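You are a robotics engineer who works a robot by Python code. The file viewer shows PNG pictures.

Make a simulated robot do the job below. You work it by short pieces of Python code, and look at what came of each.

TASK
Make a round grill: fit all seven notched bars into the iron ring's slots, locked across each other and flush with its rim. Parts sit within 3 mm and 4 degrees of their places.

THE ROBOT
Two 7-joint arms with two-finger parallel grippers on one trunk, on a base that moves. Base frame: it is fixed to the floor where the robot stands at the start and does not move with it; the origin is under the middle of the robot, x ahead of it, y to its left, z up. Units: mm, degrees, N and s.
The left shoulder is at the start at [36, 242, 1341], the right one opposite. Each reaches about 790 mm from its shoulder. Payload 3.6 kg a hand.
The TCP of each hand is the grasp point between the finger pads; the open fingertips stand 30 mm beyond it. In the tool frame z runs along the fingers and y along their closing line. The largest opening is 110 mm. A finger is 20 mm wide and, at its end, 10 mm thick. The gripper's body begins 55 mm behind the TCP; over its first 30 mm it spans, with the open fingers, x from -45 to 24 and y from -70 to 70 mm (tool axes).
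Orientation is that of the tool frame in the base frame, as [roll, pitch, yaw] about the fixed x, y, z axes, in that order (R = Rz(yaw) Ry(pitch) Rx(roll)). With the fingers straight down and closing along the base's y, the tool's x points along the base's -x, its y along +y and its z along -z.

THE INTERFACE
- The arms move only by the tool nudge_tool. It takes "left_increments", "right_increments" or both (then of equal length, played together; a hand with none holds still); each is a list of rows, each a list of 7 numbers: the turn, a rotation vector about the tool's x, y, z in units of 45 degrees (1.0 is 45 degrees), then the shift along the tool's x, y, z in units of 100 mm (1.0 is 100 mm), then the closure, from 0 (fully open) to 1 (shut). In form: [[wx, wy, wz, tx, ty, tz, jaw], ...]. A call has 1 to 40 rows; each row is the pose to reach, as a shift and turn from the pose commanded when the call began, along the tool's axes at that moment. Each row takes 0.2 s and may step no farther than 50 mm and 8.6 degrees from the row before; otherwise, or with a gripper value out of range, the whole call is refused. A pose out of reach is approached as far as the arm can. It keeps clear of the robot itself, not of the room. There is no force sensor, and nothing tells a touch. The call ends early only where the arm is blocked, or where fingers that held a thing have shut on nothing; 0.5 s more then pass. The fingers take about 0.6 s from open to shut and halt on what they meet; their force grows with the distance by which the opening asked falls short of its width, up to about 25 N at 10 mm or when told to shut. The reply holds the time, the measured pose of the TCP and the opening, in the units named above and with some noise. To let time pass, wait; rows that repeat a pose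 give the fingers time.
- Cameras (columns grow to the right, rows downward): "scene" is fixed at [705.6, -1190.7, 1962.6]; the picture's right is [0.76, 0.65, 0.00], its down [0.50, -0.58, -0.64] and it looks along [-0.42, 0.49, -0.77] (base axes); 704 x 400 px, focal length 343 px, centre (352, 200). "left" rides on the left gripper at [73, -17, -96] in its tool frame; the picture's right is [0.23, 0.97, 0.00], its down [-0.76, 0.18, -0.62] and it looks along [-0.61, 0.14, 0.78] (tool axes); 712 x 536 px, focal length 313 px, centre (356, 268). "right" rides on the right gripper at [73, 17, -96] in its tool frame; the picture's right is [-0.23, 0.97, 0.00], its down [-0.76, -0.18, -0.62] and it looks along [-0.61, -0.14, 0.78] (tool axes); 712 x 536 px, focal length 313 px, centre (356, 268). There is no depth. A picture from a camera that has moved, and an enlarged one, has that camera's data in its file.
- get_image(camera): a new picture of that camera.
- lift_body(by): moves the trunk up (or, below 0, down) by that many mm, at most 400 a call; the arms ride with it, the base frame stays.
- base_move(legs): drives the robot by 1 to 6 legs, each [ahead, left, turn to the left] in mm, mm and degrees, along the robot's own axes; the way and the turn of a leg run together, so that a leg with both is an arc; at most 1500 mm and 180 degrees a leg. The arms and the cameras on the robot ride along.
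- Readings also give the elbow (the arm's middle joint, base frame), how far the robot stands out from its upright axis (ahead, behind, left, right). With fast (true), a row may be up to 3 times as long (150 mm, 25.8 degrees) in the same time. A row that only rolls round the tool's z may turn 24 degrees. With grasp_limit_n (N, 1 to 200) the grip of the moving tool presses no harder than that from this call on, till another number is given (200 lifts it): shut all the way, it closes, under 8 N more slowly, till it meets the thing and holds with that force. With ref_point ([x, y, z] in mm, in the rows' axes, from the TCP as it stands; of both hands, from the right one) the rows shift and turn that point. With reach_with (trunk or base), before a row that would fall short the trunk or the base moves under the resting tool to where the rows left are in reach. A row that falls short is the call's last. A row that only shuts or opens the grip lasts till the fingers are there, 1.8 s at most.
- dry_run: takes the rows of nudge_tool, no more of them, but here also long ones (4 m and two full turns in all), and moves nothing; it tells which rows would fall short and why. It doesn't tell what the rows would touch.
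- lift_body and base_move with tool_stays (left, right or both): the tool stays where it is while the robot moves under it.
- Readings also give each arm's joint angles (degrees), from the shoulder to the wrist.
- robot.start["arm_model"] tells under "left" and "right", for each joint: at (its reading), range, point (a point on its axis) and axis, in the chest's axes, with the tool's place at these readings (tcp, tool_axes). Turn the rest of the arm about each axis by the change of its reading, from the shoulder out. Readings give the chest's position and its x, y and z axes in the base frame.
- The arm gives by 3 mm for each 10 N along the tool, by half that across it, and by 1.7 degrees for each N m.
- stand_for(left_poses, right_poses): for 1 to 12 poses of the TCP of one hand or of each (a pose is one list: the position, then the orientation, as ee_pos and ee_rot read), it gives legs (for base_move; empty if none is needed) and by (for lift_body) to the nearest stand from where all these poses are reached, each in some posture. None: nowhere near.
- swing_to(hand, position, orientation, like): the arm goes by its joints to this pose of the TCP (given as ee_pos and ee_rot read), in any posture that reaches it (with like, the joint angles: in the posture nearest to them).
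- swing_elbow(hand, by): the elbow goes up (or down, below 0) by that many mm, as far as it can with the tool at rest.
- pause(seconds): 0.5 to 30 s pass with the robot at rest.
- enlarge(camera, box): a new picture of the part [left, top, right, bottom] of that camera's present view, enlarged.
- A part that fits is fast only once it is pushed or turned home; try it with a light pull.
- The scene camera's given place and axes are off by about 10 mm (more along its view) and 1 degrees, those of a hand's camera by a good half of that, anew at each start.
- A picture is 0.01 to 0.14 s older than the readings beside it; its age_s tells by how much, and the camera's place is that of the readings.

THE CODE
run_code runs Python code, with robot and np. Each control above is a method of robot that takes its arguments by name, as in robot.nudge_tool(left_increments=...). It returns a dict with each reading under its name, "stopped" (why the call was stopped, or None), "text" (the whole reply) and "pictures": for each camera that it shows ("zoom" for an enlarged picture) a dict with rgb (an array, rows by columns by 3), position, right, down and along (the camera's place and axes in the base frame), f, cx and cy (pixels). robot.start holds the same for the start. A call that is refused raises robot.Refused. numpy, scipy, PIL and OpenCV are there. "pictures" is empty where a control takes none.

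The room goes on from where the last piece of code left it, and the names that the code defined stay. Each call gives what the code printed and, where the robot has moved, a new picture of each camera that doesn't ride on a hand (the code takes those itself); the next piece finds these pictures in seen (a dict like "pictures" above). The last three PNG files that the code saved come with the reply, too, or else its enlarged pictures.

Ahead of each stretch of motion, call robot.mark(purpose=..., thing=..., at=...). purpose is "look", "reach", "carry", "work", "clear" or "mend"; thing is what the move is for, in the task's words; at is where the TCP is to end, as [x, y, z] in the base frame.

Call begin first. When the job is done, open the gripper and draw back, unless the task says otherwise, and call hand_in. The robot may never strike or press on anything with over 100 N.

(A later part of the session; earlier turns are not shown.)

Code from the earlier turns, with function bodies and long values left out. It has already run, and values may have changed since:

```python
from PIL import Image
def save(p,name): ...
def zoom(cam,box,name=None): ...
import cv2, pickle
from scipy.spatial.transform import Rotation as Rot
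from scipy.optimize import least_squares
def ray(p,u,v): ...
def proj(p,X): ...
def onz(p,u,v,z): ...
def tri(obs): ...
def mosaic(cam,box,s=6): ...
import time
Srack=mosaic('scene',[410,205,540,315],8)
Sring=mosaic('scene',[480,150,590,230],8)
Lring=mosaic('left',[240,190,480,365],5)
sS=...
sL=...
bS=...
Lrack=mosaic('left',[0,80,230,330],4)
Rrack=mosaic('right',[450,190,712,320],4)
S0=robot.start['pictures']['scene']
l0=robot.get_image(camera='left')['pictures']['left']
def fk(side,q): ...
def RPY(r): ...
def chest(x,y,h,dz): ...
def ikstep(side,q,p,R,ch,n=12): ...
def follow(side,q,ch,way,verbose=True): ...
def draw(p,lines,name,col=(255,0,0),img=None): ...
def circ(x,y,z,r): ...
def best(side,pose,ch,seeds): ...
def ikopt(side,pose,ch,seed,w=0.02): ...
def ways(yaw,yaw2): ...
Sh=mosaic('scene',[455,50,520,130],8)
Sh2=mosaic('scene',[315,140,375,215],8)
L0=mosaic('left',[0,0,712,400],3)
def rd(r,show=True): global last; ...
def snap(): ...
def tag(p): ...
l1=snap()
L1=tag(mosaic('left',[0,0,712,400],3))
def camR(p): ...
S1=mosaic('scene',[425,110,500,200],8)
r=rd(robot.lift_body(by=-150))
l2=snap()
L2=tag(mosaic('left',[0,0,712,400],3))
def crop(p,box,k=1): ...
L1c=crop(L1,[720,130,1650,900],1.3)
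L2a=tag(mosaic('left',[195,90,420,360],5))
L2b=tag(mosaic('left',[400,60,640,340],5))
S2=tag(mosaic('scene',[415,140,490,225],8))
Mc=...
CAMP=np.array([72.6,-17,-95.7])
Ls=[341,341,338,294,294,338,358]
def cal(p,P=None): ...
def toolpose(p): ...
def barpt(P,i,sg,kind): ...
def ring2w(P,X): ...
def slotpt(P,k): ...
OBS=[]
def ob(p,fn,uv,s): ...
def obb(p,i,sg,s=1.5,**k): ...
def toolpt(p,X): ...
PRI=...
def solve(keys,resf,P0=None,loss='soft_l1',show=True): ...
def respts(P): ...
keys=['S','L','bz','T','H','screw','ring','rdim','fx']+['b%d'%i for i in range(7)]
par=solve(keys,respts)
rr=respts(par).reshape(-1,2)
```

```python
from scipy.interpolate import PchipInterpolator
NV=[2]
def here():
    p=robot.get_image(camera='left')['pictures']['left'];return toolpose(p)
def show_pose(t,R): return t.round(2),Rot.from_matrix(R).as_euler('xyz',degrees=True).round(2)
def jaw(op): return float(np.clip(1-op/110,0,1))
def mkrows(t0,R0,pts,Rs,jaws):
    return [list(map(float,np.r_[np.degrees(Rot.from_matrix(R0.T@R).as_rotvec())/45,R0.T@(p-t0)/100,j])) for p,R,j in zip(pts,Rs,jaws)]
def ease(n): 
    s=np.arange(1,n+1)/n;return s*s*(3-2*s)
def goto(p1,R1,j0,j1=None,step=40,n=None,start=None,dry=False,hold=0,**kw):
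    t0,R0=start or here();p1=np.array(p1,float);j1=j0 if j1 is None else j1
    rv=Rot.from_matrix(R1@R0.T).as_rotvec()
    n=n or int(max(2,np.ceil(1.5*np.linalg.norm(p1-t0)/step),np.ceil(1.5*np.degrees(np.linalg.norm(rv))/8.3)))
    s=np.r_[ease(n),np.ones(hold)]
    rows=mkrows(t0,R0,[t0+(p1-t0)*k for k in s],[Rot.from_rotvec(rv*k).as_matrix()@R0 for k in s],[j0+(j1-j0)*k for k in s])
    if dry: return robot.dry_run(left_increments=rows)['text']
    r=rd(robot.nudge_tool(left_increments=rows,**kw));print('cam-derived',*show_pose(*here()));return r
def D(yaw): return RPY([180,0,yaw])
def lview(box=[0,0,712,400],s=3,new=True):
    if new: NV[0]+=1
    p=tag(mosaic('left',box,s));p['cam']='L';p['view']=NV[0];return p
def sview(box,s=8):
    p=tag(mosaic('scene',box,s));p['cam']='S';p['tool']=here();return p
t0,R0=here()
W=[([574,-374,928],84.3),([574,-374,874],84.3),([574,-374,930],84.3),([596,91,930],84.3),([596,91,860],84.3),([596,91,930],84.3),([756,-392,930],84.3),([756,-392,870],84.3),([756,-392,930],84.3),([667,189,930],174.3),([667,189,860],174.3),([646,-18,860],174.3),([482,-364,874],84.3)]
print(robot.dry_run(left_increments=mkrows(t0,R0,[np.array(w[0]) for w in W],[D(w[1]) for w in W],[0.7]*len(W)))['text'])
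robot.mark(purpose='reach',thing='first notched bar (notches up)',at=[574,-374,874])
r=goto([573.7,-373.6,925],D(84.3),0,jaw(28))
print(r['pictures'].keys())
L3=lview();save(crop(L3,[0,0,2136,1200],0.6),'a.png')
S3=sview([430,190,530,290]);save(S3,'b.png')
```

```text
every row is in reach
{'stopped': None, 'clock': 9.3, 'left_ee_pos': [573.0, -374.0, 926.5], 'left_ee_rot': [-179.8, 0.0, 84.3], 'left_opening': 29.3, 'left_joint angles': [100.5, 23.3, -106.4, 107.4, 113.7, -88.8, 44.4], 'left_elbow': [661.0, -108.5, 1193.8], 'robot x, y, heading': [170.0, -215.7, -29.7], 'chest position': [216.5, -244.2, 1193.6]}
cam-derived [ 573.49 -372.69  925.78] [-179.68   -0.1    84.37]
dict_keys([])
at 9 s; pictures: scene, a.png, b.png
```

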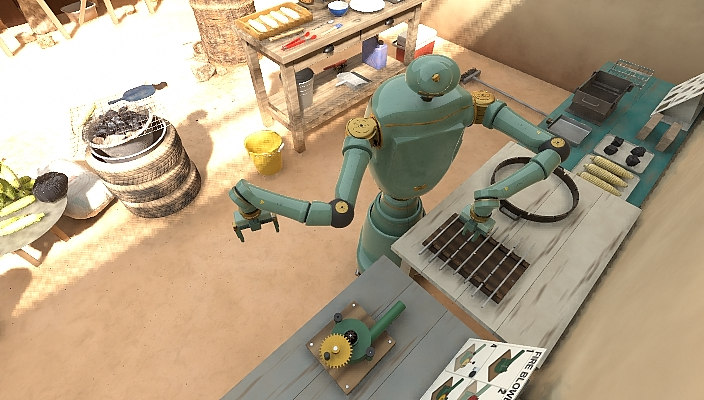

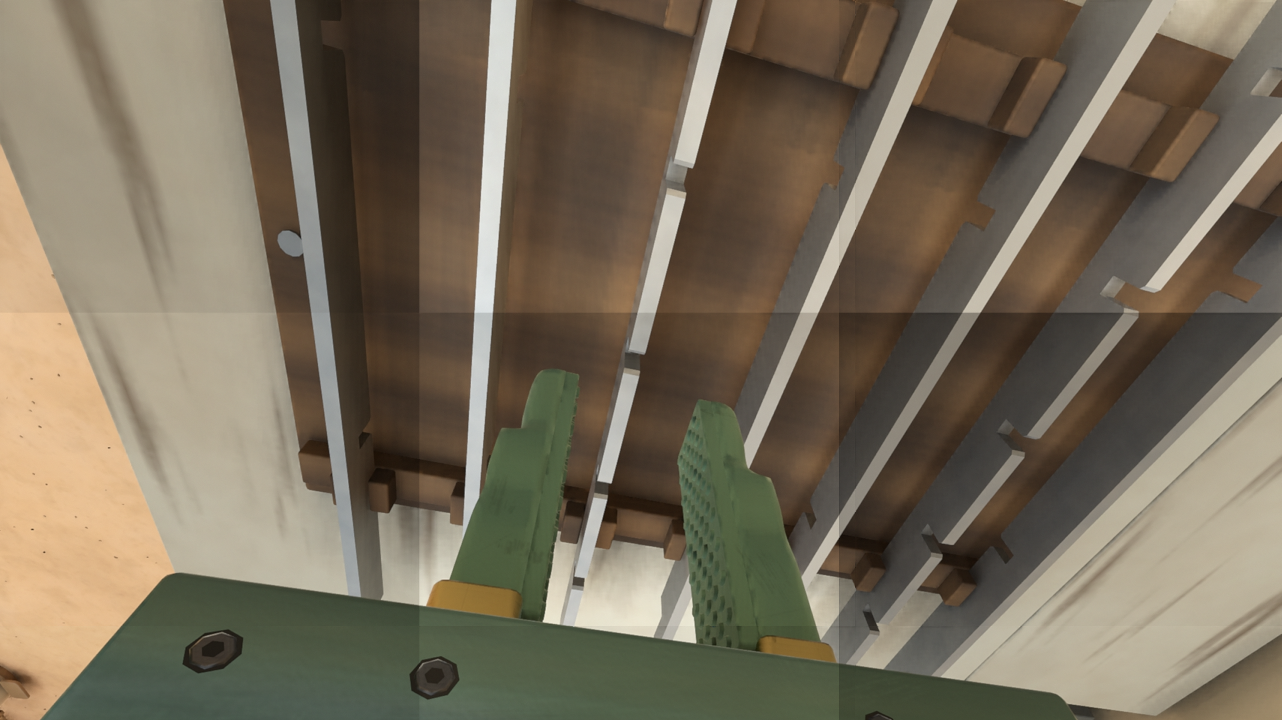

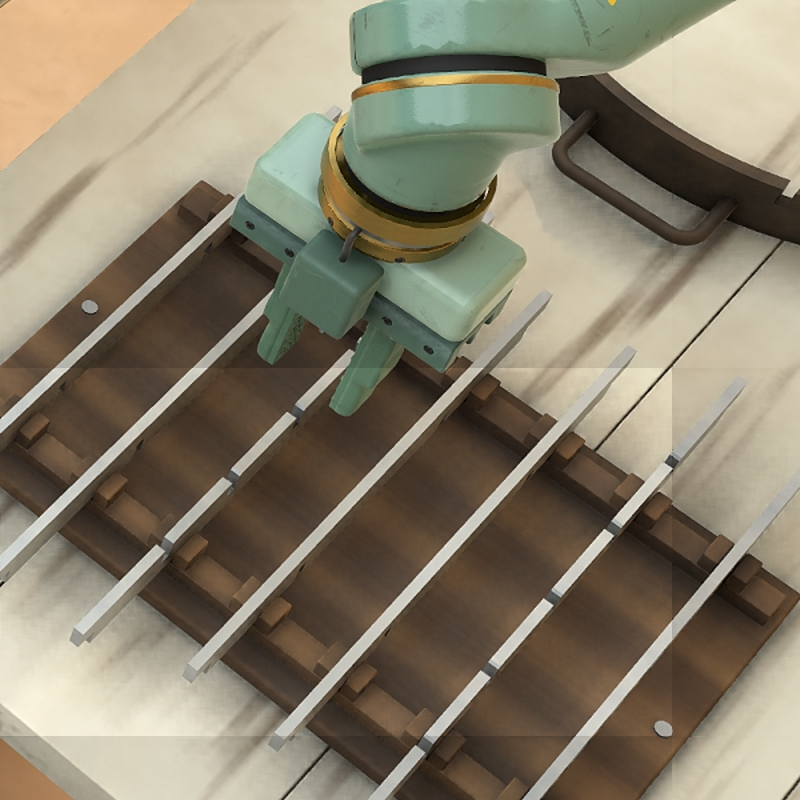

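```python
from scipy.ndimage import map_coordinates, gaussian_filter1d
def mosaic(cam,box,s=6):
    W,H=(704,400) if cam=='scene' else (712,536)
    x0,y0,x1,y1=box;sh=(int((y1-y0)*s),int((x1-x0)*s))
    acc=np.zeros(sh+(3,),np.float32);wt=np.zeros(sh,np.float32)
    tw,th=int(W/s),int(H/s);ov=int(0.2*th)
    def starts(a,b,t):
        n=max(1,int(np.ceil((b-a-ov)/(t-ov))));return np.round(np.linspace(a,max(a,b-t),n)).astype(int)
    for ty in starts(y0,y1,th):
        for tx in starts(x0,x1,tw):
            bx=int(min(tx,W-tw));by=int(min(ty,H-th))
            z=robot.enlarge(camera=cam,box=[bx,by,bx+tw,by+th])['pictures']['zoom']
            F=(342.6 if cam=='scene' else 313.1)*s;CX=(W/2-x0)*s;CY=(H/2-y0)*s;k=F/z['f']
            M=np.array([[k,0,CX-k*z['cx']+0.5*k-0.5],[0,k,CY-k*z['cy']+0.5*k-0.5]])
            w=cv2.warpAffine(z['rgb'],M,sh[::-1],flags=cv2.INTER_CUBIC,borderMode=cv2.BORDER_REPLICATE).astype(np.float32)
            fe=np.outer(np.minimum(np.arange(H)+1,H-np.arange(H)).clip(0,70),np.minimum(np.arange(W)+1,W-np.arange(W)).clip(0,70)).astype(np.float32)
            m=cv2.warpAffine(fe,M,sh[::-1],flags=cv2.INTER_NEAREST)
            acc+=w*m[...,None];wt+=m
    p={k:z[k] for k in('position','right','down','along')}
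    p.update(rgb=(acc/np.maximum(wt,1e-6)[...,None]).clip(0,255).astype(np.uint8),f=F,cx=CX,cy=CY);return p
par['nw']=np.array([6.,8.5,1.5,7.0])  # notch width, width at mouth, chamfer depth, mouth of cross bars' notches
par['sl']=np.array([6.,9.,12.,36.])   # ring slot width, mouth, depth, ring height
PRI['nw']=(par['nw'].copy(),[1,1,.5,1]);PRI['sl']=(par['sl'].copy(),[1,1,1,5])
CARR=(2,5)
def barframe(P,i):
    if 'f%d'%i in P:
        f=P['f%d'%i];return f[:3],RPY([0,0,f[5]])@RPY([f[3],f[4],0])
    b=P['b%d'%i];return np.array([b[0],b[1],P['bz'][0]]),RPY([0,0,b[2]])
def profile(P,i):
    b=P['b%d'%i];L=b[3]/2;e=b[4];h,H=P['H'];w,m,c,m2=P['nw'];a,sp=P['rdim'][2:4]
    pts=[(-L,0)]
    if i in CARR:
        for k in range(-2,3): s=k*sp;pts+=[(s-m/2,0),(s-w/2,-c),(s-w/2,-H/2),(s+w/2,-H/2),(s+w/2,-c),(s+m/2,0)]
    pts+=[(L,0),(L,-h),(L-e,-h),(L-e,-H)]
    if i not in CARR:
        for s in (a,-a): pts+=[(s+m2/2,-H),(s+w/2,-H+c),(s+w/2,-H/2),(s-w/2,-H/2),(s-w/2,-H+c),(s-m2/2,-H)]
    pts+=[(-L+e,-H),(-L+e,-h),(-L,-h)]
    return np.array(pts)
def barsegs_local(P,i):
    pr=profile(P,i);T=P['T'][0];n=len(pr)
    A=np.c_[pr[:,0],np.full(n,T/2),pr[:,1]];B=A*[1,-1,1]
    return np.concatenate([np.stack([A,np.roll(A,-1,0)],1),np.stack([B,np.roll(B,-1,0)],1),np.stack([A,B],1)])
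def barsegs(P,i):
    t,R=barframe(P,i);return barsegs_local(P,i)@R.T+t
def inbar(P,i,X):
    t,R=barframe(P,i);Y=(X-t)@R;b=P['b%d'%i];L=b[3]/2;h,H=P['H'];s,u,z=Y[...,0],Y[...,1],Y[...,2];w=P['nw'][0];a,sp=P['rdim'][2:4];g=0.05
    m=(abs(u)<P['T'][0]/2-g)&(z<-g)&(((abs(s)<L-g)&(z>-h+g))|((abs(s)<L-b[4]-g)&(z>-H+g)))
    if i in CARR:
        ww=w/2+g+np.clip(1+z/P['nw'][2],0,1)*(P['nw'][1]-w)/2
        m&=~((abs(s-np.clip(np.round(s/sp),-2,2)*sp)<ww)&(z>-H/2-g))
    else: m&=~((abs(abs(s)-a)<w/2+g+np.clip(1-(z+H)/P['nw'][2],0,1)*(P['nw'][3]-w)/2)&(z<-H/2+g))
    return m
def ringsegs(P):
    ri,ro,a,b=P['rdim'][:4];w,m,d,Hr=P['sl'];c=P['nw'][2];S=[]
    sl=[(0,k*b) for k in range(-2,3)]+[(90,-a),(90,a)]+[(180,k*b) for k in range(-2,3)]+[(270,-a),(270,a)]
    base=np.radians([s[0] for s in sl])[:,None];off=np.array([s[1] for s in sl])[:,None]+np.array([-m/2,-w/2,-w/2,w/2,w/2,m/2]);zz=np.array([0,-c,-d,-d,-c,0])+0*off
    V=[]
    for r in (ri,ro):
        an=base+np.arcsin(off/r);v=np.stack([r*np.cos(an),r*np.sin(an),zz],-1);V.append(v)
        S.append(np.stack([v[:,:-1],v[:,1:]],2).reshape(-1,2,3))
        a0=an[:,-1];a1=np.r_[an[1:,0],an[0,0]+2*np.pi];aa=a0[:,None]+(a1-a0)[:,None]*np.linspace(0,1,13)
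        v=np.stack([r*np.cos(aa),r*np.sin(aa),0*aa],-1);S.append(np.stack([v[:,:-1],v[:,1:]],2).reshape(-1,2,3))
        aa=np.linspace(0,2*np.pi,121);v=np.stack([r*np.cos(aa),r*np.sin(aa),0*aa-Hr],-1);S.append(np.stack([v[:-1],v[1:]],1))
    S.append(np.stack(V,2).reshape(-1,2,3))
    return ring2w(P,np.concatenate(S))
def inring(P,X):
    Y=(X-P['ring'][:3])@RPY([0,0,P['ring'][3]]);x,y,z=Y[...,0],Y[...,1],Y[...,2];r=np.hypot(x,y);ri,ro,a,b=P['rdim'][:4];w,m,d,Hr=P['sl'];g=0.12
    ww=w/2+g+np.clip(1+z/P['nw'][2],0,1)*(m-w)/2
    return (r>ri+g)&(r<ro-g)&(z<-0.05)&(z>-Hr-1)&~((z>-d-g)&((abs(abs(x)-a)<ww)|(abs(y-np.clip(np.round(y/b),-2,2)*b)<ww)))
def segs(P,o): return ringsegs(P) if o=='r' else barsegs(P,o)
def gmask(p):
    if 'gm' not in p:
        im=cv2.GaussianBlur(p['rgb'],(0,0),2).astype(float);R,G,B=im[...,0],im[...,1],im[...,2]
        m=((G>R*1.12+3)&(G>B*1.0))|((R>140)&(R>B*2.4))
        m=cv2.morphologyEx(m.astype(np.uint8),cv2.MORPH_OPEN,np.ones((5,5)))
        m=cv2.morphologyEx(m,cv2.MORPH_CLOSE,np.ones((15,15)))
        p['gm']=cv2.dilate(m,np.ones((15,15)))>0
    return p['gm']
def visible(P,q,X,occ):
    d=q['position']-X;d/=np.linalg.norm(d,axis=1)[:,None];st=np.r_[np.arange(0.5,15,0.5),np.arange(15,110,1.5)]
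    Y=X[:,None]+d[:,None]*st[None,:,None];hid=np.zeros(len(X),bool)
    for o in occ: hid|=(inring(P,Y) if o=='r' else inbar(P,o,Y)).any(1)
    return ~hid
def samples(P,p,o,occ,sp=14):
    q=cal(p,P);S=segs(P,o);I=[];F=[]
    ln=np.linalg.norm(S[:,1]-S[:,0],axis=1);dist=np.linalg.norm(S.mean(1)-q['position'],axis=1)
    for k in range(len(S)):
        if ln[k]<3: continue
        n=int(np.clip(ln[k]*q['f']/dist[k]/sp,1,max(3,ln[k]/4)));I+=[k]*n;F+=list((np.arange(n)+1)/(n+1))
    I=np.array(I);F=np.array(F);X=S[I,0]+(S[I,1]-S[I,0])*F[:,None]
    ok=((X-q['position'])@q['along']>20);I,F,X=I[ok],F[ok],X[ok]
    uv=proj(q,X);h,w=p['rgb'].shape[:2];ok=(uv[:,0]>8)&(uv[:,0]<w-8)&(uv[:,1]>8)&(uv[:,1]<h-8);I,F,X,uv=I[ok],F[ok],X[ok],uv[ok]
    ok=~gmask(p)[uv[:,1].astype(int),uv[:,0].astype(int)];I,F,X,uv=I[ok],F[ok],X[ok],uv[ok]
    if len(X)==0: return I,F,X,uv,uv
    ok=visible(P,q,X,occ);I,F,X,uv=I[ok],F[ok],X[ok],uv[ok]
    if len(X)==0: return I,F,X,uv,uv
    tg=proj(q,X+(S[I,1]-S[I,0])/ln[I,None]*0.1)-uv;pl=np.linalg.norm(tg,axis=1);tg/=pl[:,None];ok=pl*10*ln[I]>6
    return I[ok],F[ok],X[ok],uv[ok],tg[ok]
def match(P,p,o,occ,w=8,thr=2.0):
    I,F,X,uv,tg=samples(P,p,o,occ)
    if len(I)==0: return None
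    nr=np.c_[-tg[:,1],tg[:,0]];ds=np.arange(-w-3,w+3.01,0.5);ts=np.array([-2,-1,0,1,2])
    G=uv[:,None,None]+nr[:,None,None]*ds[None,:,None,None]+tg[:,None,None]*ts[None,None,:,None]-0.5
    v=np.stack([map_coordinates(p['rgb'][...,c].astype(np.float32),[G[...,1],G[...,0]],order=1,mode='nearest').mean(2) for c in range(3)],-1)
    g=np.linalg.norm(gaussian_filter1d(v,2,axis=1,order=1),axis=-1)*2/np.sqrt(3)
    pk=np.zeros_like(g,bool);pk[:,1:-1]=(g[:,1:-1]>=g[:,:-2])&(g[:,1:-1]>g[:,2:]);pk&=(abs(ds)<=w)&(g>thr)
    sc=pk*np.sqrt(g)*np.exp(-0.5*(ds/(0.6*w))**2);k=sc.argmax(1).clip(1,len(ds)-2);ok=sc.max(1)>0;n=np.arange(len(k))
    a,b,c=g[n,k-1],g[n,k],g[n,k+1];d=ds[k]+0.5*0.5*(a-c)/np.minimum(a-2*b+c,-1e-6)
    return dict(p=p,o=o,I=I[ok],F=F[ok],uv=(uv+nr*d[:,None])[ok],nr=nr[ok])
def resm(P,MS,sig=1.5):
    cs={};ss={};out=[np.zeros(0)]
    for m in MS:
        if m is None or len(m['I'])==0: continue
        PP={**P,**m['ov']} if 'ov' in m else P
        if id(m['p']) not in cs: cs[id(m['p'])]=cal(m['p'],P)
        if m['o'] not in ss: ss[m['o']]=segs(P,m['o'])
        S=ss[m['o']];X=S[m['I'],0]+(S[m['I'],1]-S[m['I'],0])*m['F'][:,None]
        out.append(((proj(cs[id(m['p'])],X)-m['uv'])*m['nr']).sum(1)/sig)
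    return np.concatenate(out)
def overlay(P,p,objs,name,k=1,box=None):
    pp=crop(p,box or [0,0,p['rgb'].shape[1],p['rgb'].shape[0]],k);q=cal(pp,P);im=pp['rgb'].copy()
    for o in objs:
        S=segs(P,o);X=np.concatenate([np.linspace(a,b,max(2,int(np.linalg.norm(a-b)/0.6))) for a,b in S]);X=X[(X-q['position'])@q['along']>20]
        uv=proj(q,X);ok=(uv[:,0]>0)&(uv[:,1]>0)&(uv[:,0]<im.shape[1])&(uv[:,1]<im.shape[0])
        if ok.sum()==0: continue
        uv=uv[ok][visible(P,q,X[ok],objs)].astype(int);im[uv[:,1],uv[:,0]]=(0,255,255) if o=='r' else (255,0,0)
    Image.fromarray(im).save(name)
ALLB=list(range(7))
overlay(par,L3,ALLB,'a.png',0.6)
overlay(par,Lrack,ALLB,'b.png')
overlay(par,Lring,['r'],'c.png')
```

```text
at 9 s; pictures: a.png, b.png, c.png
```

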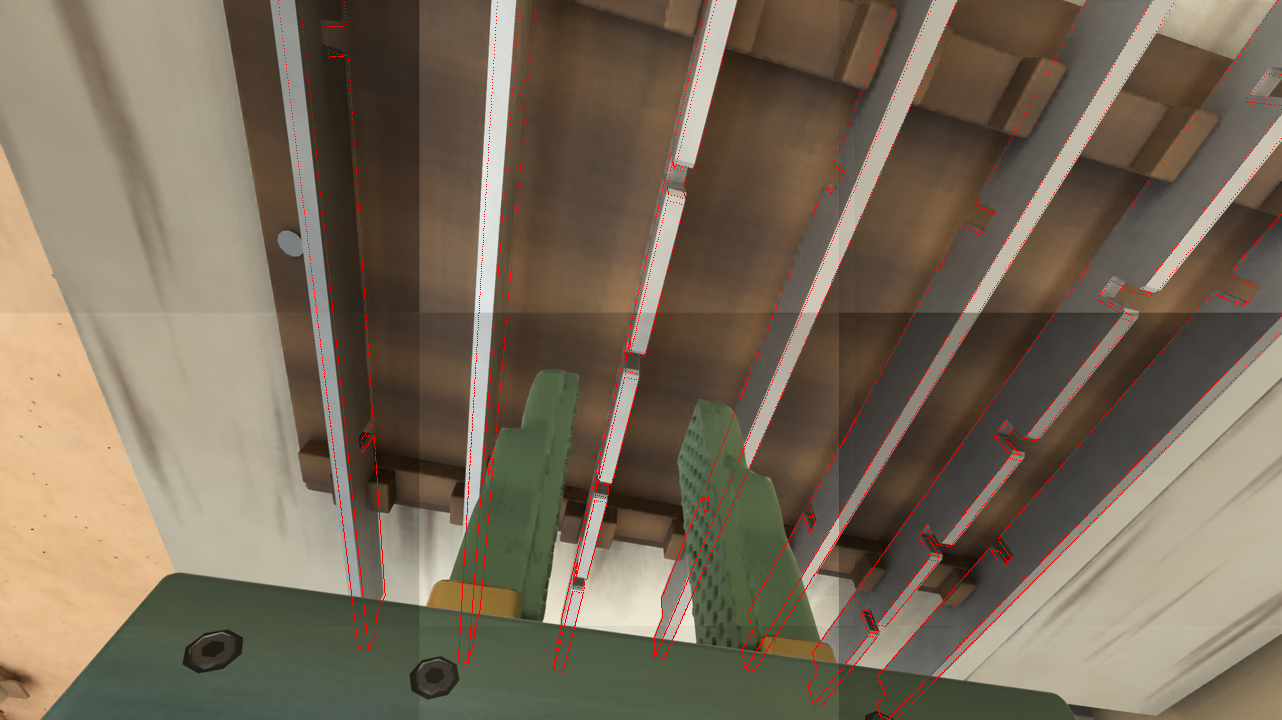

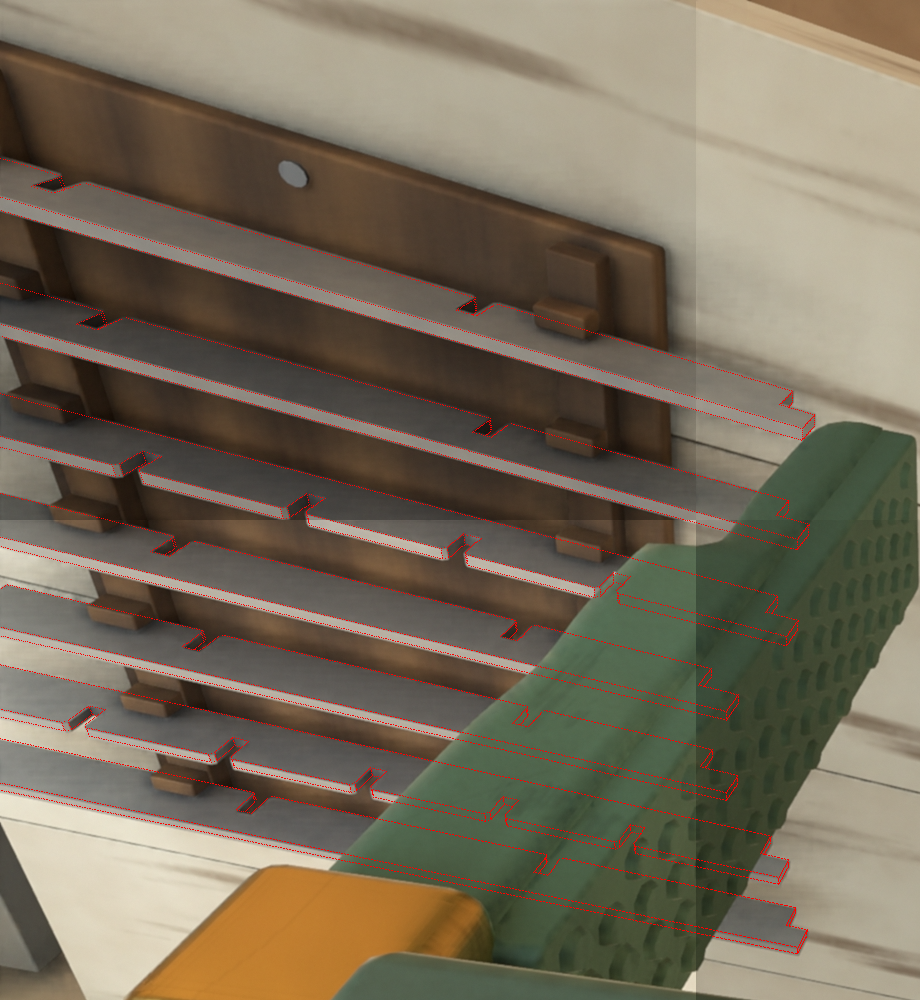

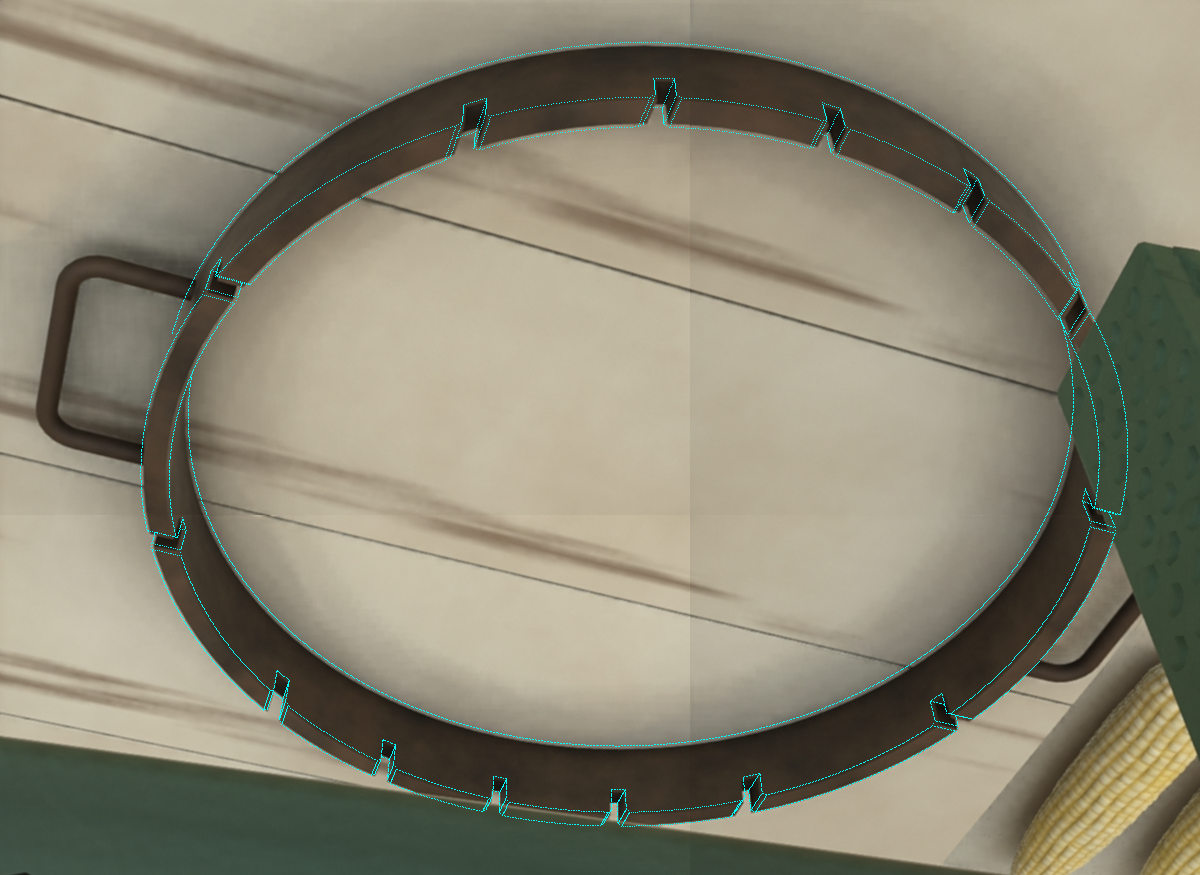

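```python
L3=lview(new=False);S3=sview([430,190,530,290])
FOBS=OBS[-4:]
def resf_f(P): return np.concatenate([(proj(cal({k:v for k,v in p.items() if k!='view'},P),fn(P))[0]-uv)/s for p,fn,uv,s in FOBS])
def addview(v):
    par['v%d'%v]=np.zeros(6);PRI['v%d'%v]=(np.zeros(6),[.25]*3+[.03]*3)
for v in range(4): addview(v)
VW=[(Srack,ALLB),(Lrack,ALLB),(L1,ALLB+['r']),(L2,ALLB+['r']),(L3,ALLB),(Sring,['r']),(Lring,['r'])]
keys=['S','L','bz','T','H','ring','rdim','fx','nw','sl']+['b%d'%i for i in range(7)]+['v%d'%v for v in range(4)]
t=time.time()
for w in (10,6,4):
    MS=[match(par,p,o,os,w) for p,os in VW for o in os]
    par=solve(keys,lambda P:np.r_[resm(P,MS,2.0),resf_f(P)],loss='cauchy',show=(w==4));print(time.time()-t)
overlay(par,L3,ALLB,'a.png',1,[700,0,2000,1100])
```

```text
5.364794492721558
8.540787935256958
rms 0.34 6204
S [  0.99  -7.25 -13.37  -0.67  -0.45  -0.01] +- [1.72 1.28 1.99 0.04 0.07 0.08]
L [ 1.93 -3.7  -2.92 -0.07  0.34  0.26] +- [0.31 0.78 1.24 0.04 0.07 0.08]
bz [862.86] +- [1.37]
T [5.18] +- [0.02]
H [11.87 23.99] +- [0.21 0.05]
ring [657.14  86.34 854.88  -5.76] +- [0.79 0.74 1.39 0.1 ]
rdim [170.04 178.    60.03  52.02] +- [0.19 0.19 0.09 0.06]
fx [ 9.56 29.53] +- [0.48 1.  ]
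nw [5.7  6.47 1.03 7.37] +- [0.07 0.3  0.18 0.56]
sl [ 5.89  5.57 11.95 35.85] +- [0.19 0.25 0.22 0.12]
b0 [ 483.   -363.58   84.24  344.29   11.8 ] +- [0.31 0.39 0.1  0.59 0.38]
b1 [ 528.8  -368.21   84.24  344.22   11.87] +- [0.33 0.45 0.1  0.65 0.45]
b2 [ 574.61 -372.87   84.24  339.1    12.24] +- [0.36 0.49 0.1  0.62 0.45]
b3 [ 620.4  -377.5    84.24  294.56   15.57] +- [0.39 0.56 0.1  0.6  0.43]
b4 [ 666.21 -382.12   84.25  294.58   15.49] +- [0.43 0.63 0.1  0.67 0.53]
b5 [ 711.96 -386.77   84.25  339.26   12.42] +- [0.47 0.69 0.1  0.69 0.49]
b6 [ 757.76 -391.34   84.23  358.43    9.93] +- [0.52 0.77 0.1  0.75 0.64]
v0 [-0.07  0.01 -0.04  0.05 -0.01 -0.1 ] +- [0.27 0.24 0.24 0.04 0.03 0.04]
v1 [ 0.02 -0.01 -2.03  0.01  0.01  0.02] +- [0.21 0.25 0.48 0.03 0.03 0.04]
v2 [ 0.06 -0.77 -1.51 -0.07 -0.01 -0.03] +- [0.21 0.44 0.44 0.05 0.03 0.04]
v3 [ 0.08  0.01  0.07 -0.01  0.08  0.05] +- [0.29 0.23 0.25 0.03 0.04 0.05]
11.479530334472656
at 9 s; pictures: a.png
```

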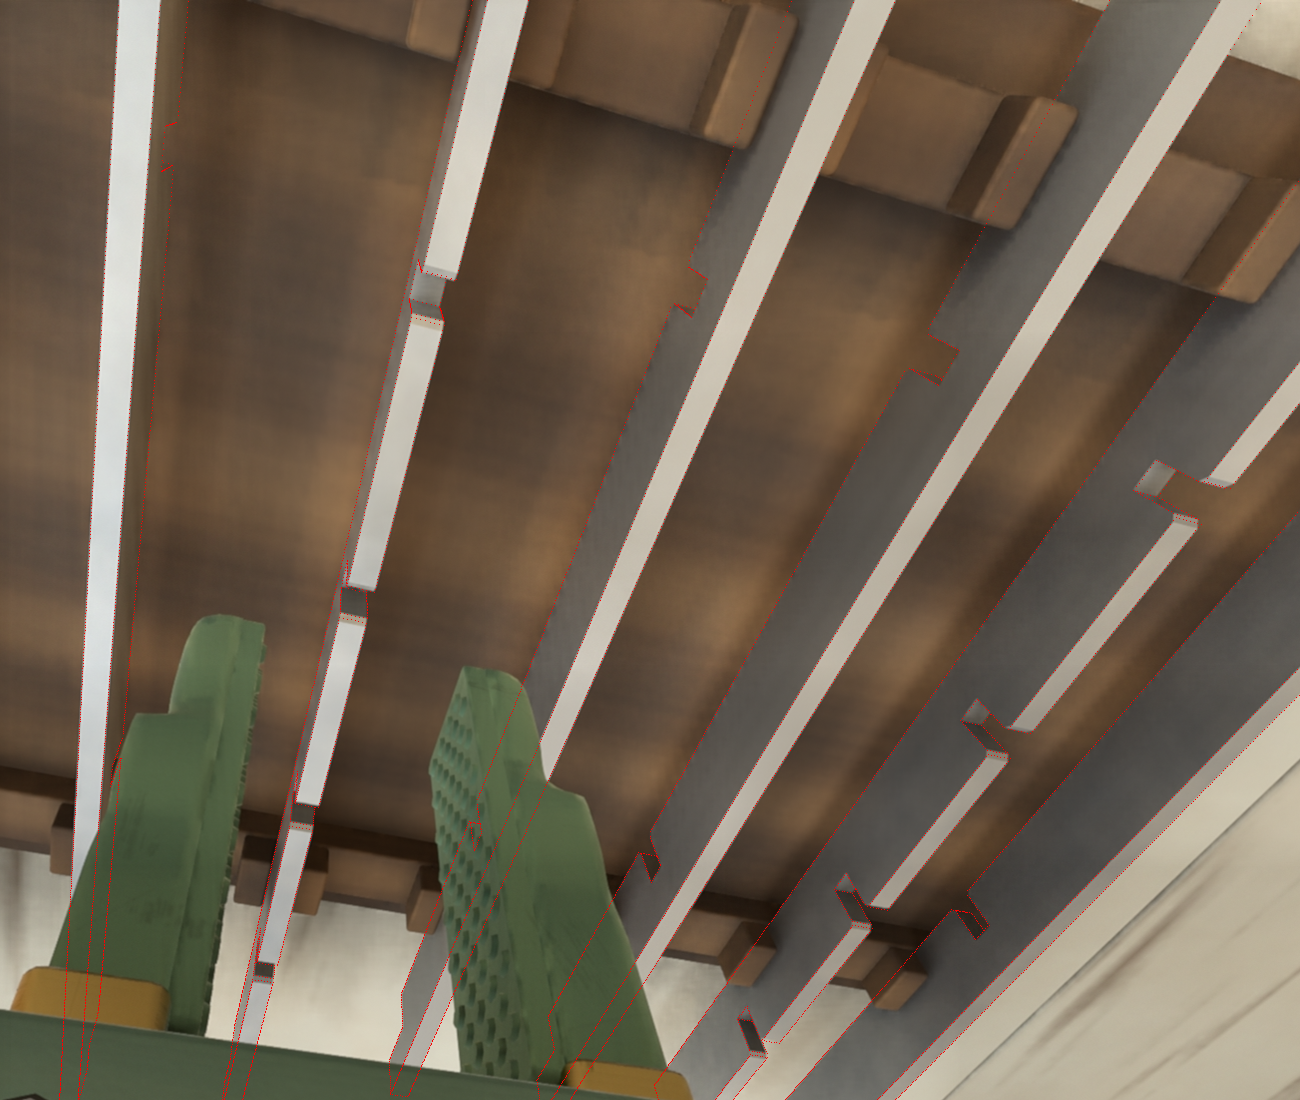

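```python
def addview(v):
    par.setdefault('v%d'%v,np.zeros(6));PRI['v%d'%v]=(np.zeros(6),[.8]*3+[.1]*3)
for v in range(4): addview(v)
par['rdim']=np.array([170.,178,60,52]);par['H']=np.array([12.,24])
par['sl'][1]=8;par['nw'][1]=8
keys=['S','L','bz','T','ring','fx','nw','sl']+['b%d'%i for i in range(7)]+['v%d'%v for v in range(4)]
for w in (4,4):
    MS=[match(par,p,o,os,w) for p,os in VW for o in os]
    par=solve(keys,lambda P:np.r_[resm(P,MS,2.0),resf_f(P)],loss='soft_l1',show=True)
def vtool(p,P=None):
    P=P or par;q=cal(p,P);c=P['L'];Rn=camR(q)@Rot.from_rotvec(np.radians(c[3:])).as_matrix().T;pos=q['position']-Rn@c[:3];R=Rn@Mc.T
    return pos-R@CAMP,R
print(show_pose(*vtool(L3)))
q=cal({k:v for k,v in L3.items() if k!='view'})
qq=crop(q,[820,560,1350,1100],2)
draw(qq,[toolpt(L3,[[10,s*14.6,-20],[10,s*14.6,30],[-10,s*14.6,30],[-10,s*14.6,-20]]) for s in(-1,1)],'a.png')
z=zoom('left',[570,120,690,210],'b.png')
```

```text
rms 0.3 6225
S [  1.89  -5.32 -13.02  -0.67  -0.48  -0.06] +- [2.26 1.63 1.46 0.04 0.09 0.11]
L [ 1.5  -3.75 -2.3  -0.08  0.39  0.19] +- [0.44 0.75 1.23 0.06 0.1  0.12]
bz [862.] +- [1.41]
T [5.17] +- [0.02]
ring [657.48  85.93 853.95  -5.69] +- [1.2  0.81 1.42 0.14]
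fx [ 9.53 29.51] +- [0.41 0.99]
nw [5.72 7.77 0.9  7.81] +- [0.07 0.17 0.14 0.66]
sl [ 5.69  5.66 11.94 35.86] +- [0.15 0.24 0.21 0.11]
b0 [ 483.87 -364.09   84.3   344.12   11.81] +- [0.78 0.63 0.14 0.5  0.37]
b1 [ 529.66 -368.66   84.3   344.07   11.89] +- [0.78 0.66 0.14 0.55 0.45]
b2 [ 575.44 -373.23   84.31  338.92   12.26] +- [0.78 0.69 0.14 0.52 0.44]
b3 [ 621.22 -377.84   84.31  294.42   15.57] +- [0.79 0.75 0.14 0.52 0.43]
b4 [ 667.01 -382.41   84.31  294.45   15.49] +- [0.8  0.82 0.14 0.57 0.56]
b5 [ 712.74 -386.97   84.31  339.22   12.49] +- [0.8  0.89 0.14 0.58 0.47]
b6 [ 758.54 -391.54   84.29  358.48    9.92] +- [0.81 0.98 0.14 0.63 0.61]
v0 [-0.65 -0.25  0.31  0.07 -0.02 -0.09] +- [0.65 0.7  0.67 0.06 0.06 0.06]
v1 [ 0.1   0.2  -1.09  0.02  0.01  0.04] +- [0.52 0.59 0.67 0.06 0.06 0.06]
v2 [ 0.24 -0.57 -0.66 -0.08 -0.02 -0.01] +- [0.51 0.59 0.66 0.07 0.06 0.06]
v3 [ 1.18 -0.1   0.53  0.    0.08  0.07] +- [0.87 0.55 0.59 0.06 0.06 0.06]
rms 0.3 6218
S [  1.99  -5.21 -12.91  -0.66  -0.48  -0.07] +- [2.23 1.61 1.45 0.04 0.09 0.11]
L [ 1.45 -3.76 -2.31 -0.08  0.41  0.18] +- [0.43 0.75 1.23 0.06 0.1  0.12]
bz [862.02] +- [1.41]
T [5.17] +- [0.02]
ring [657.37  86.   853.89  -5.68] +- [1.18 0.81 1.42 0.14]
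fx [ 9.53 29.51] +- [0.41 0.99]
nw [5.71 7.75 1.1  7.  ] +- [0.07 0.17 0.14 1.  ]
sl [ 5.87  5.6  11.95 35.84] +- [0.17 0.24 0.21 0.11]
b0 [ 483.89 -364.07   84.32  344.07   11.81] +- [0.77 0.63 0.14 0.5  0.37]
b1 [ 529.67 -368.63   84.32  344.     11.88] +- [0.77 0.66 0.14 0.55 0.45]
b2 [ 575.45 -373.2    84.32  338.86   12.27] +- [0.78 0.69 0.14 0.52 0.44]
b3 [ 621.22 -377.78   84.32  294.37   15.58] +- [0.78 0.75 0.14 0.52 0.43]
b4 [ 667.   -382.33   84.33  294.41   15.5 ] +- [0.79 0.82 0.14 0.57 0.56]
b5 [ 712.73 -386.89   84.32  339.21   12.49] +- [0.79 0.89 0.14 0.58 0.47]
b6 [ 758.52 -391.43   84.3   358.46    9.91] +- [0.8  0.97 0.14 0.63 0.61]
v0 [-0.62 -0.17  0.25  0.08 -0.02 -0.09] +- [0.64 0.68 0.65 0.07 0.06 0.06]
v1 [ 0.03  0.15 -1.    0.01  0.02  0.04] +- [0.52 0.59 0.65 0.07 0.06 0.06]
v2 [ 0.26 -0.58 -0.59 -0.08 -0.02 -0.01] +- [0.51 0.59 0.63 0.07 0.06 0.06]
v3 [ 1.21 -0.13  0.52  0.01  0.07  0.07] +- [0.86 0.55 0.58 0.06 0.06 0.06]
(array([ 574.86, -372.73,  925.28]), array([-179.78,   -0.13,   84.36]))
at 9 s; pictures: a.png, b.png
```

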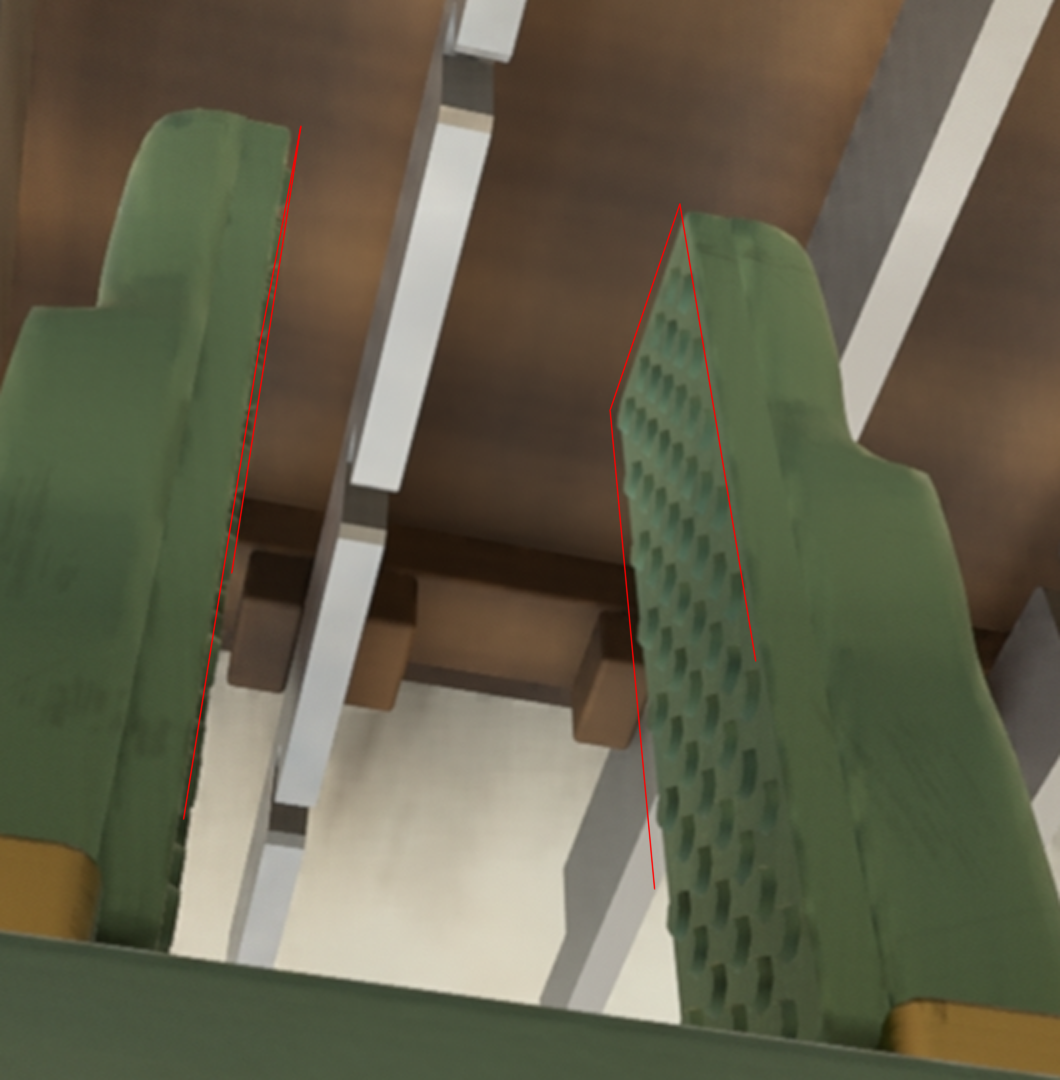

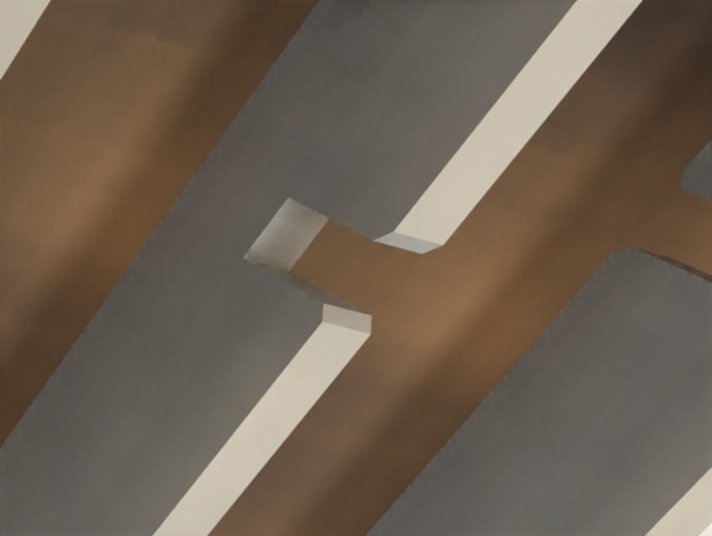

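```python
par['sl']=np.array([5.9,7.8,12,36]);par['nw']=np.array([5.75,7.8,1.1,7.8])
RACK=list(range(7));PLACED=[]
def locate(p,objs,ws=(16,8,4),extra=[],show=False):
    global par
    v=p['view'];addview(v)
    for w in ws:
        MS=[match(par,p,o,objs,w) for o in objs]
        par=solve(['v%d'%v]+extra,lambda P:resm(P,MS,2.0),loss='cauchy' if w<10 else 'soft_l1',show=(show and w==ws[-1]))
    return vtool(p)
def grip(i,start,op=28):
    b=par['b%d'%i];t0,R0=start;p1=np.array([b[0],b[1],par['bz'][0]+10]);R1=D(b[2]);rv=Rot.from_matrix(R1@R0.T).as_rotvec()
    s=np.r_[ease(5),1,1]
    rows=mkrows(t0,R0,[t0+(p1-t0)*np.array([min(1,2*k),min(1,2*k),k]) for k in s],[Rot.from_rotvec(rv*k).as_matrix()@R0 for k in s],[jaw(op)]*3+[jaw(24),jaw(20),jaw(14),1.0])
    return rd(robot.nudge_tool(left_increments=rows))
grip(2,vtool(L3))
L4=lview();print(show_pose(*toolpose(L4)));print(show_pose(*locate(L4,RACK,show=True)))
overlay(par,L4,ALLB,'a.png',0.6)
```

```text
{'stopped': None, 'clock': 11.6, 'left_ee_pos': [574.5, -373.7, 873.0], 'left_ee_rot': [179.7, 0.3, 84.3], 'left_opening': 4.8, 'left_joint angles': [93.6, 22.2, -108.4, 104.2, 104.8, -84.9, 43.1], 'left_elbow': [657.8, -112.2, 1158.5], 'robot x, y, heading': [170.0, -215.6, -29.7], 'chest position': [216.5, -244.1, 1193.6]}
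(array([ 574.45, -373.99,  870.93]), array([179.74,   0.2 ,  84.33]))
rms 0.31 758
v4 [ 0.7  -0.06 -0.77 -0.06 -0.03 -0.03] +- [0.05 0.06 0.03 0.02 0.02 0.01]
(array([ 575.02, -373.48,  871.57]), array([179.76,   0.26,  84.34]))
at 12 s; pictures: scene, a.png
```

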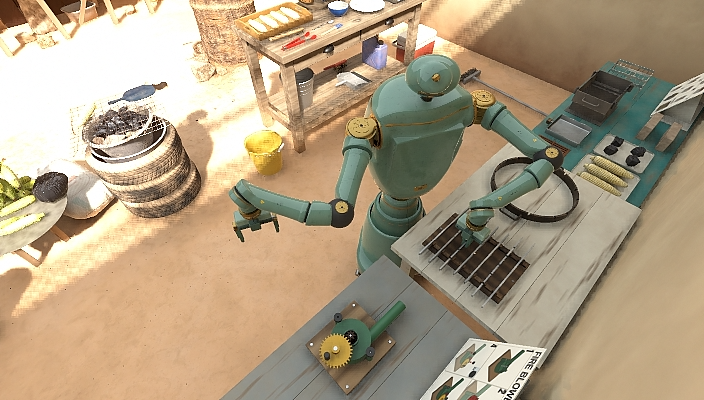

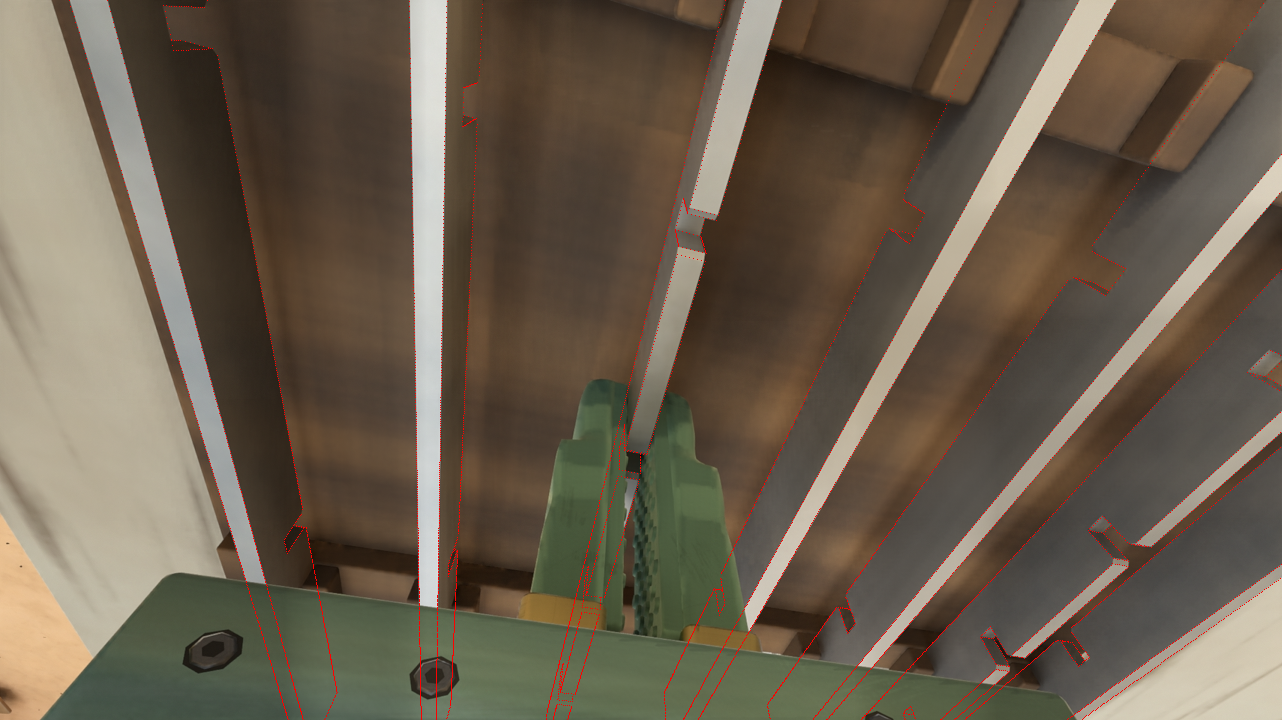

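```python
def sm(x): x=np.clip(x,0,1);return x*x*(3-2*x)
def hop(start,p1,R1,zc,j0,j1=None,up=4,lag=2,down=3,ov=2,step=46,jlag=0,dry=False):
    t0,R0=start;p1=np.array(p1,float);j1=j0 if j1 is None else j1;rv=Rot.from_matrix(R1@R0.T).as_rotvec()
    n=int(max(3,np.ceil(1.5*np.linalg.norm((p1-t0)[:2])/step),np.ceil(1.5*np.degrees(np.linalg.norm(rv))/8.4)))
    N=lag+n+down-ov;pts=[];Rs=[];js=[]
    for k in range(1,N+1):
        s=sm((k-lag)/n);p=t0+(p1-t0)*s;p[2]=t0[2]+(zc-t0[2])*sm(k/up)+(p1[2]-zc)*sm((k-(N-down))/down)
        pts.append(p);Rs.append(Rot.from_rotvec(rv*s).as_matrix()@R0);js.append(j0+(j1-j0)*s)
    rows=mkrows(t0,R0,pts,Rs,js);d=robot.dry_run(left_increments=rows)['text']
    if dry or d!='every row is in reach': print(d,np.round(pts));return
    return rd(robot.nudge_tool(left_increments=rows))
def slotpose(xr,yr,yaw):
    return ring2w(par,[xr,yr,0]),par['ring'][3]+yaw
GOAL={2:(-60,0,90),5:(60,0,90)}
g,yw=slotpose(*GOAL[2]);print(g,yw)
tg,Rg=vtool(L4);tb,Rb=barframe(par,2);INH=(Rg.T@(tb-tg),Rg.T@Rb);print(INH)
robot.mark(purpose='carry',thing='first notched bar (notches up)',at=[float(g[0]),float(g[1]),float(g[2]+10)])
hop(vtool(L4),g+[0,0,41],D(yw),932,1.0);RACK.remove(2)
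L5=lview();S5=sview([480,140,590,235])
def sethand(i,t,R):
    tb=t+R@INH[0];e=Rot.from_matrix(R@INH[1]).as_euler('xyz',degrees=True);e[2]%=360;par['f%d'%i]=np.r_[tb,e]
sethand(2,*toolpose(L5))
overlay(par,L5,['r',2],'a.png',0.6);overlay(par,S5,['r',2],'b.png',1.4)
```

```text
[597.66876414  91.93923008 853.89344331] 84.31964282541479
(array([0.36175861, 0.35219548, 9.54831071]), array([[ 0.99998986,  0.00028441, -0.00449396],
       [ 0.00030301, -0.99999139,  0.00413826],
       [-0.00449274, -0.00413958, -0.99998134]]))
{'stopped': None, 'clock': 15.9, 'left_ee_pos': [597.7, 90.9, 895.3], 'left_ee_rot': [-180.0, 0.0, 84.1], 'left_opening': 4.7, 'left_joint angles': [107.9, 121.1, -118.6, 132.2, 100.5, -93.9, -23.7], 'left_elbow': [375.9, 263.7, 1152.5], 'robot x, y, heading': [170.0, -215.7, -29.7], 'chest position': [216.7, -244.8, 1192.2]}
at 16 s; pictures: scene, a.png, b.png
```

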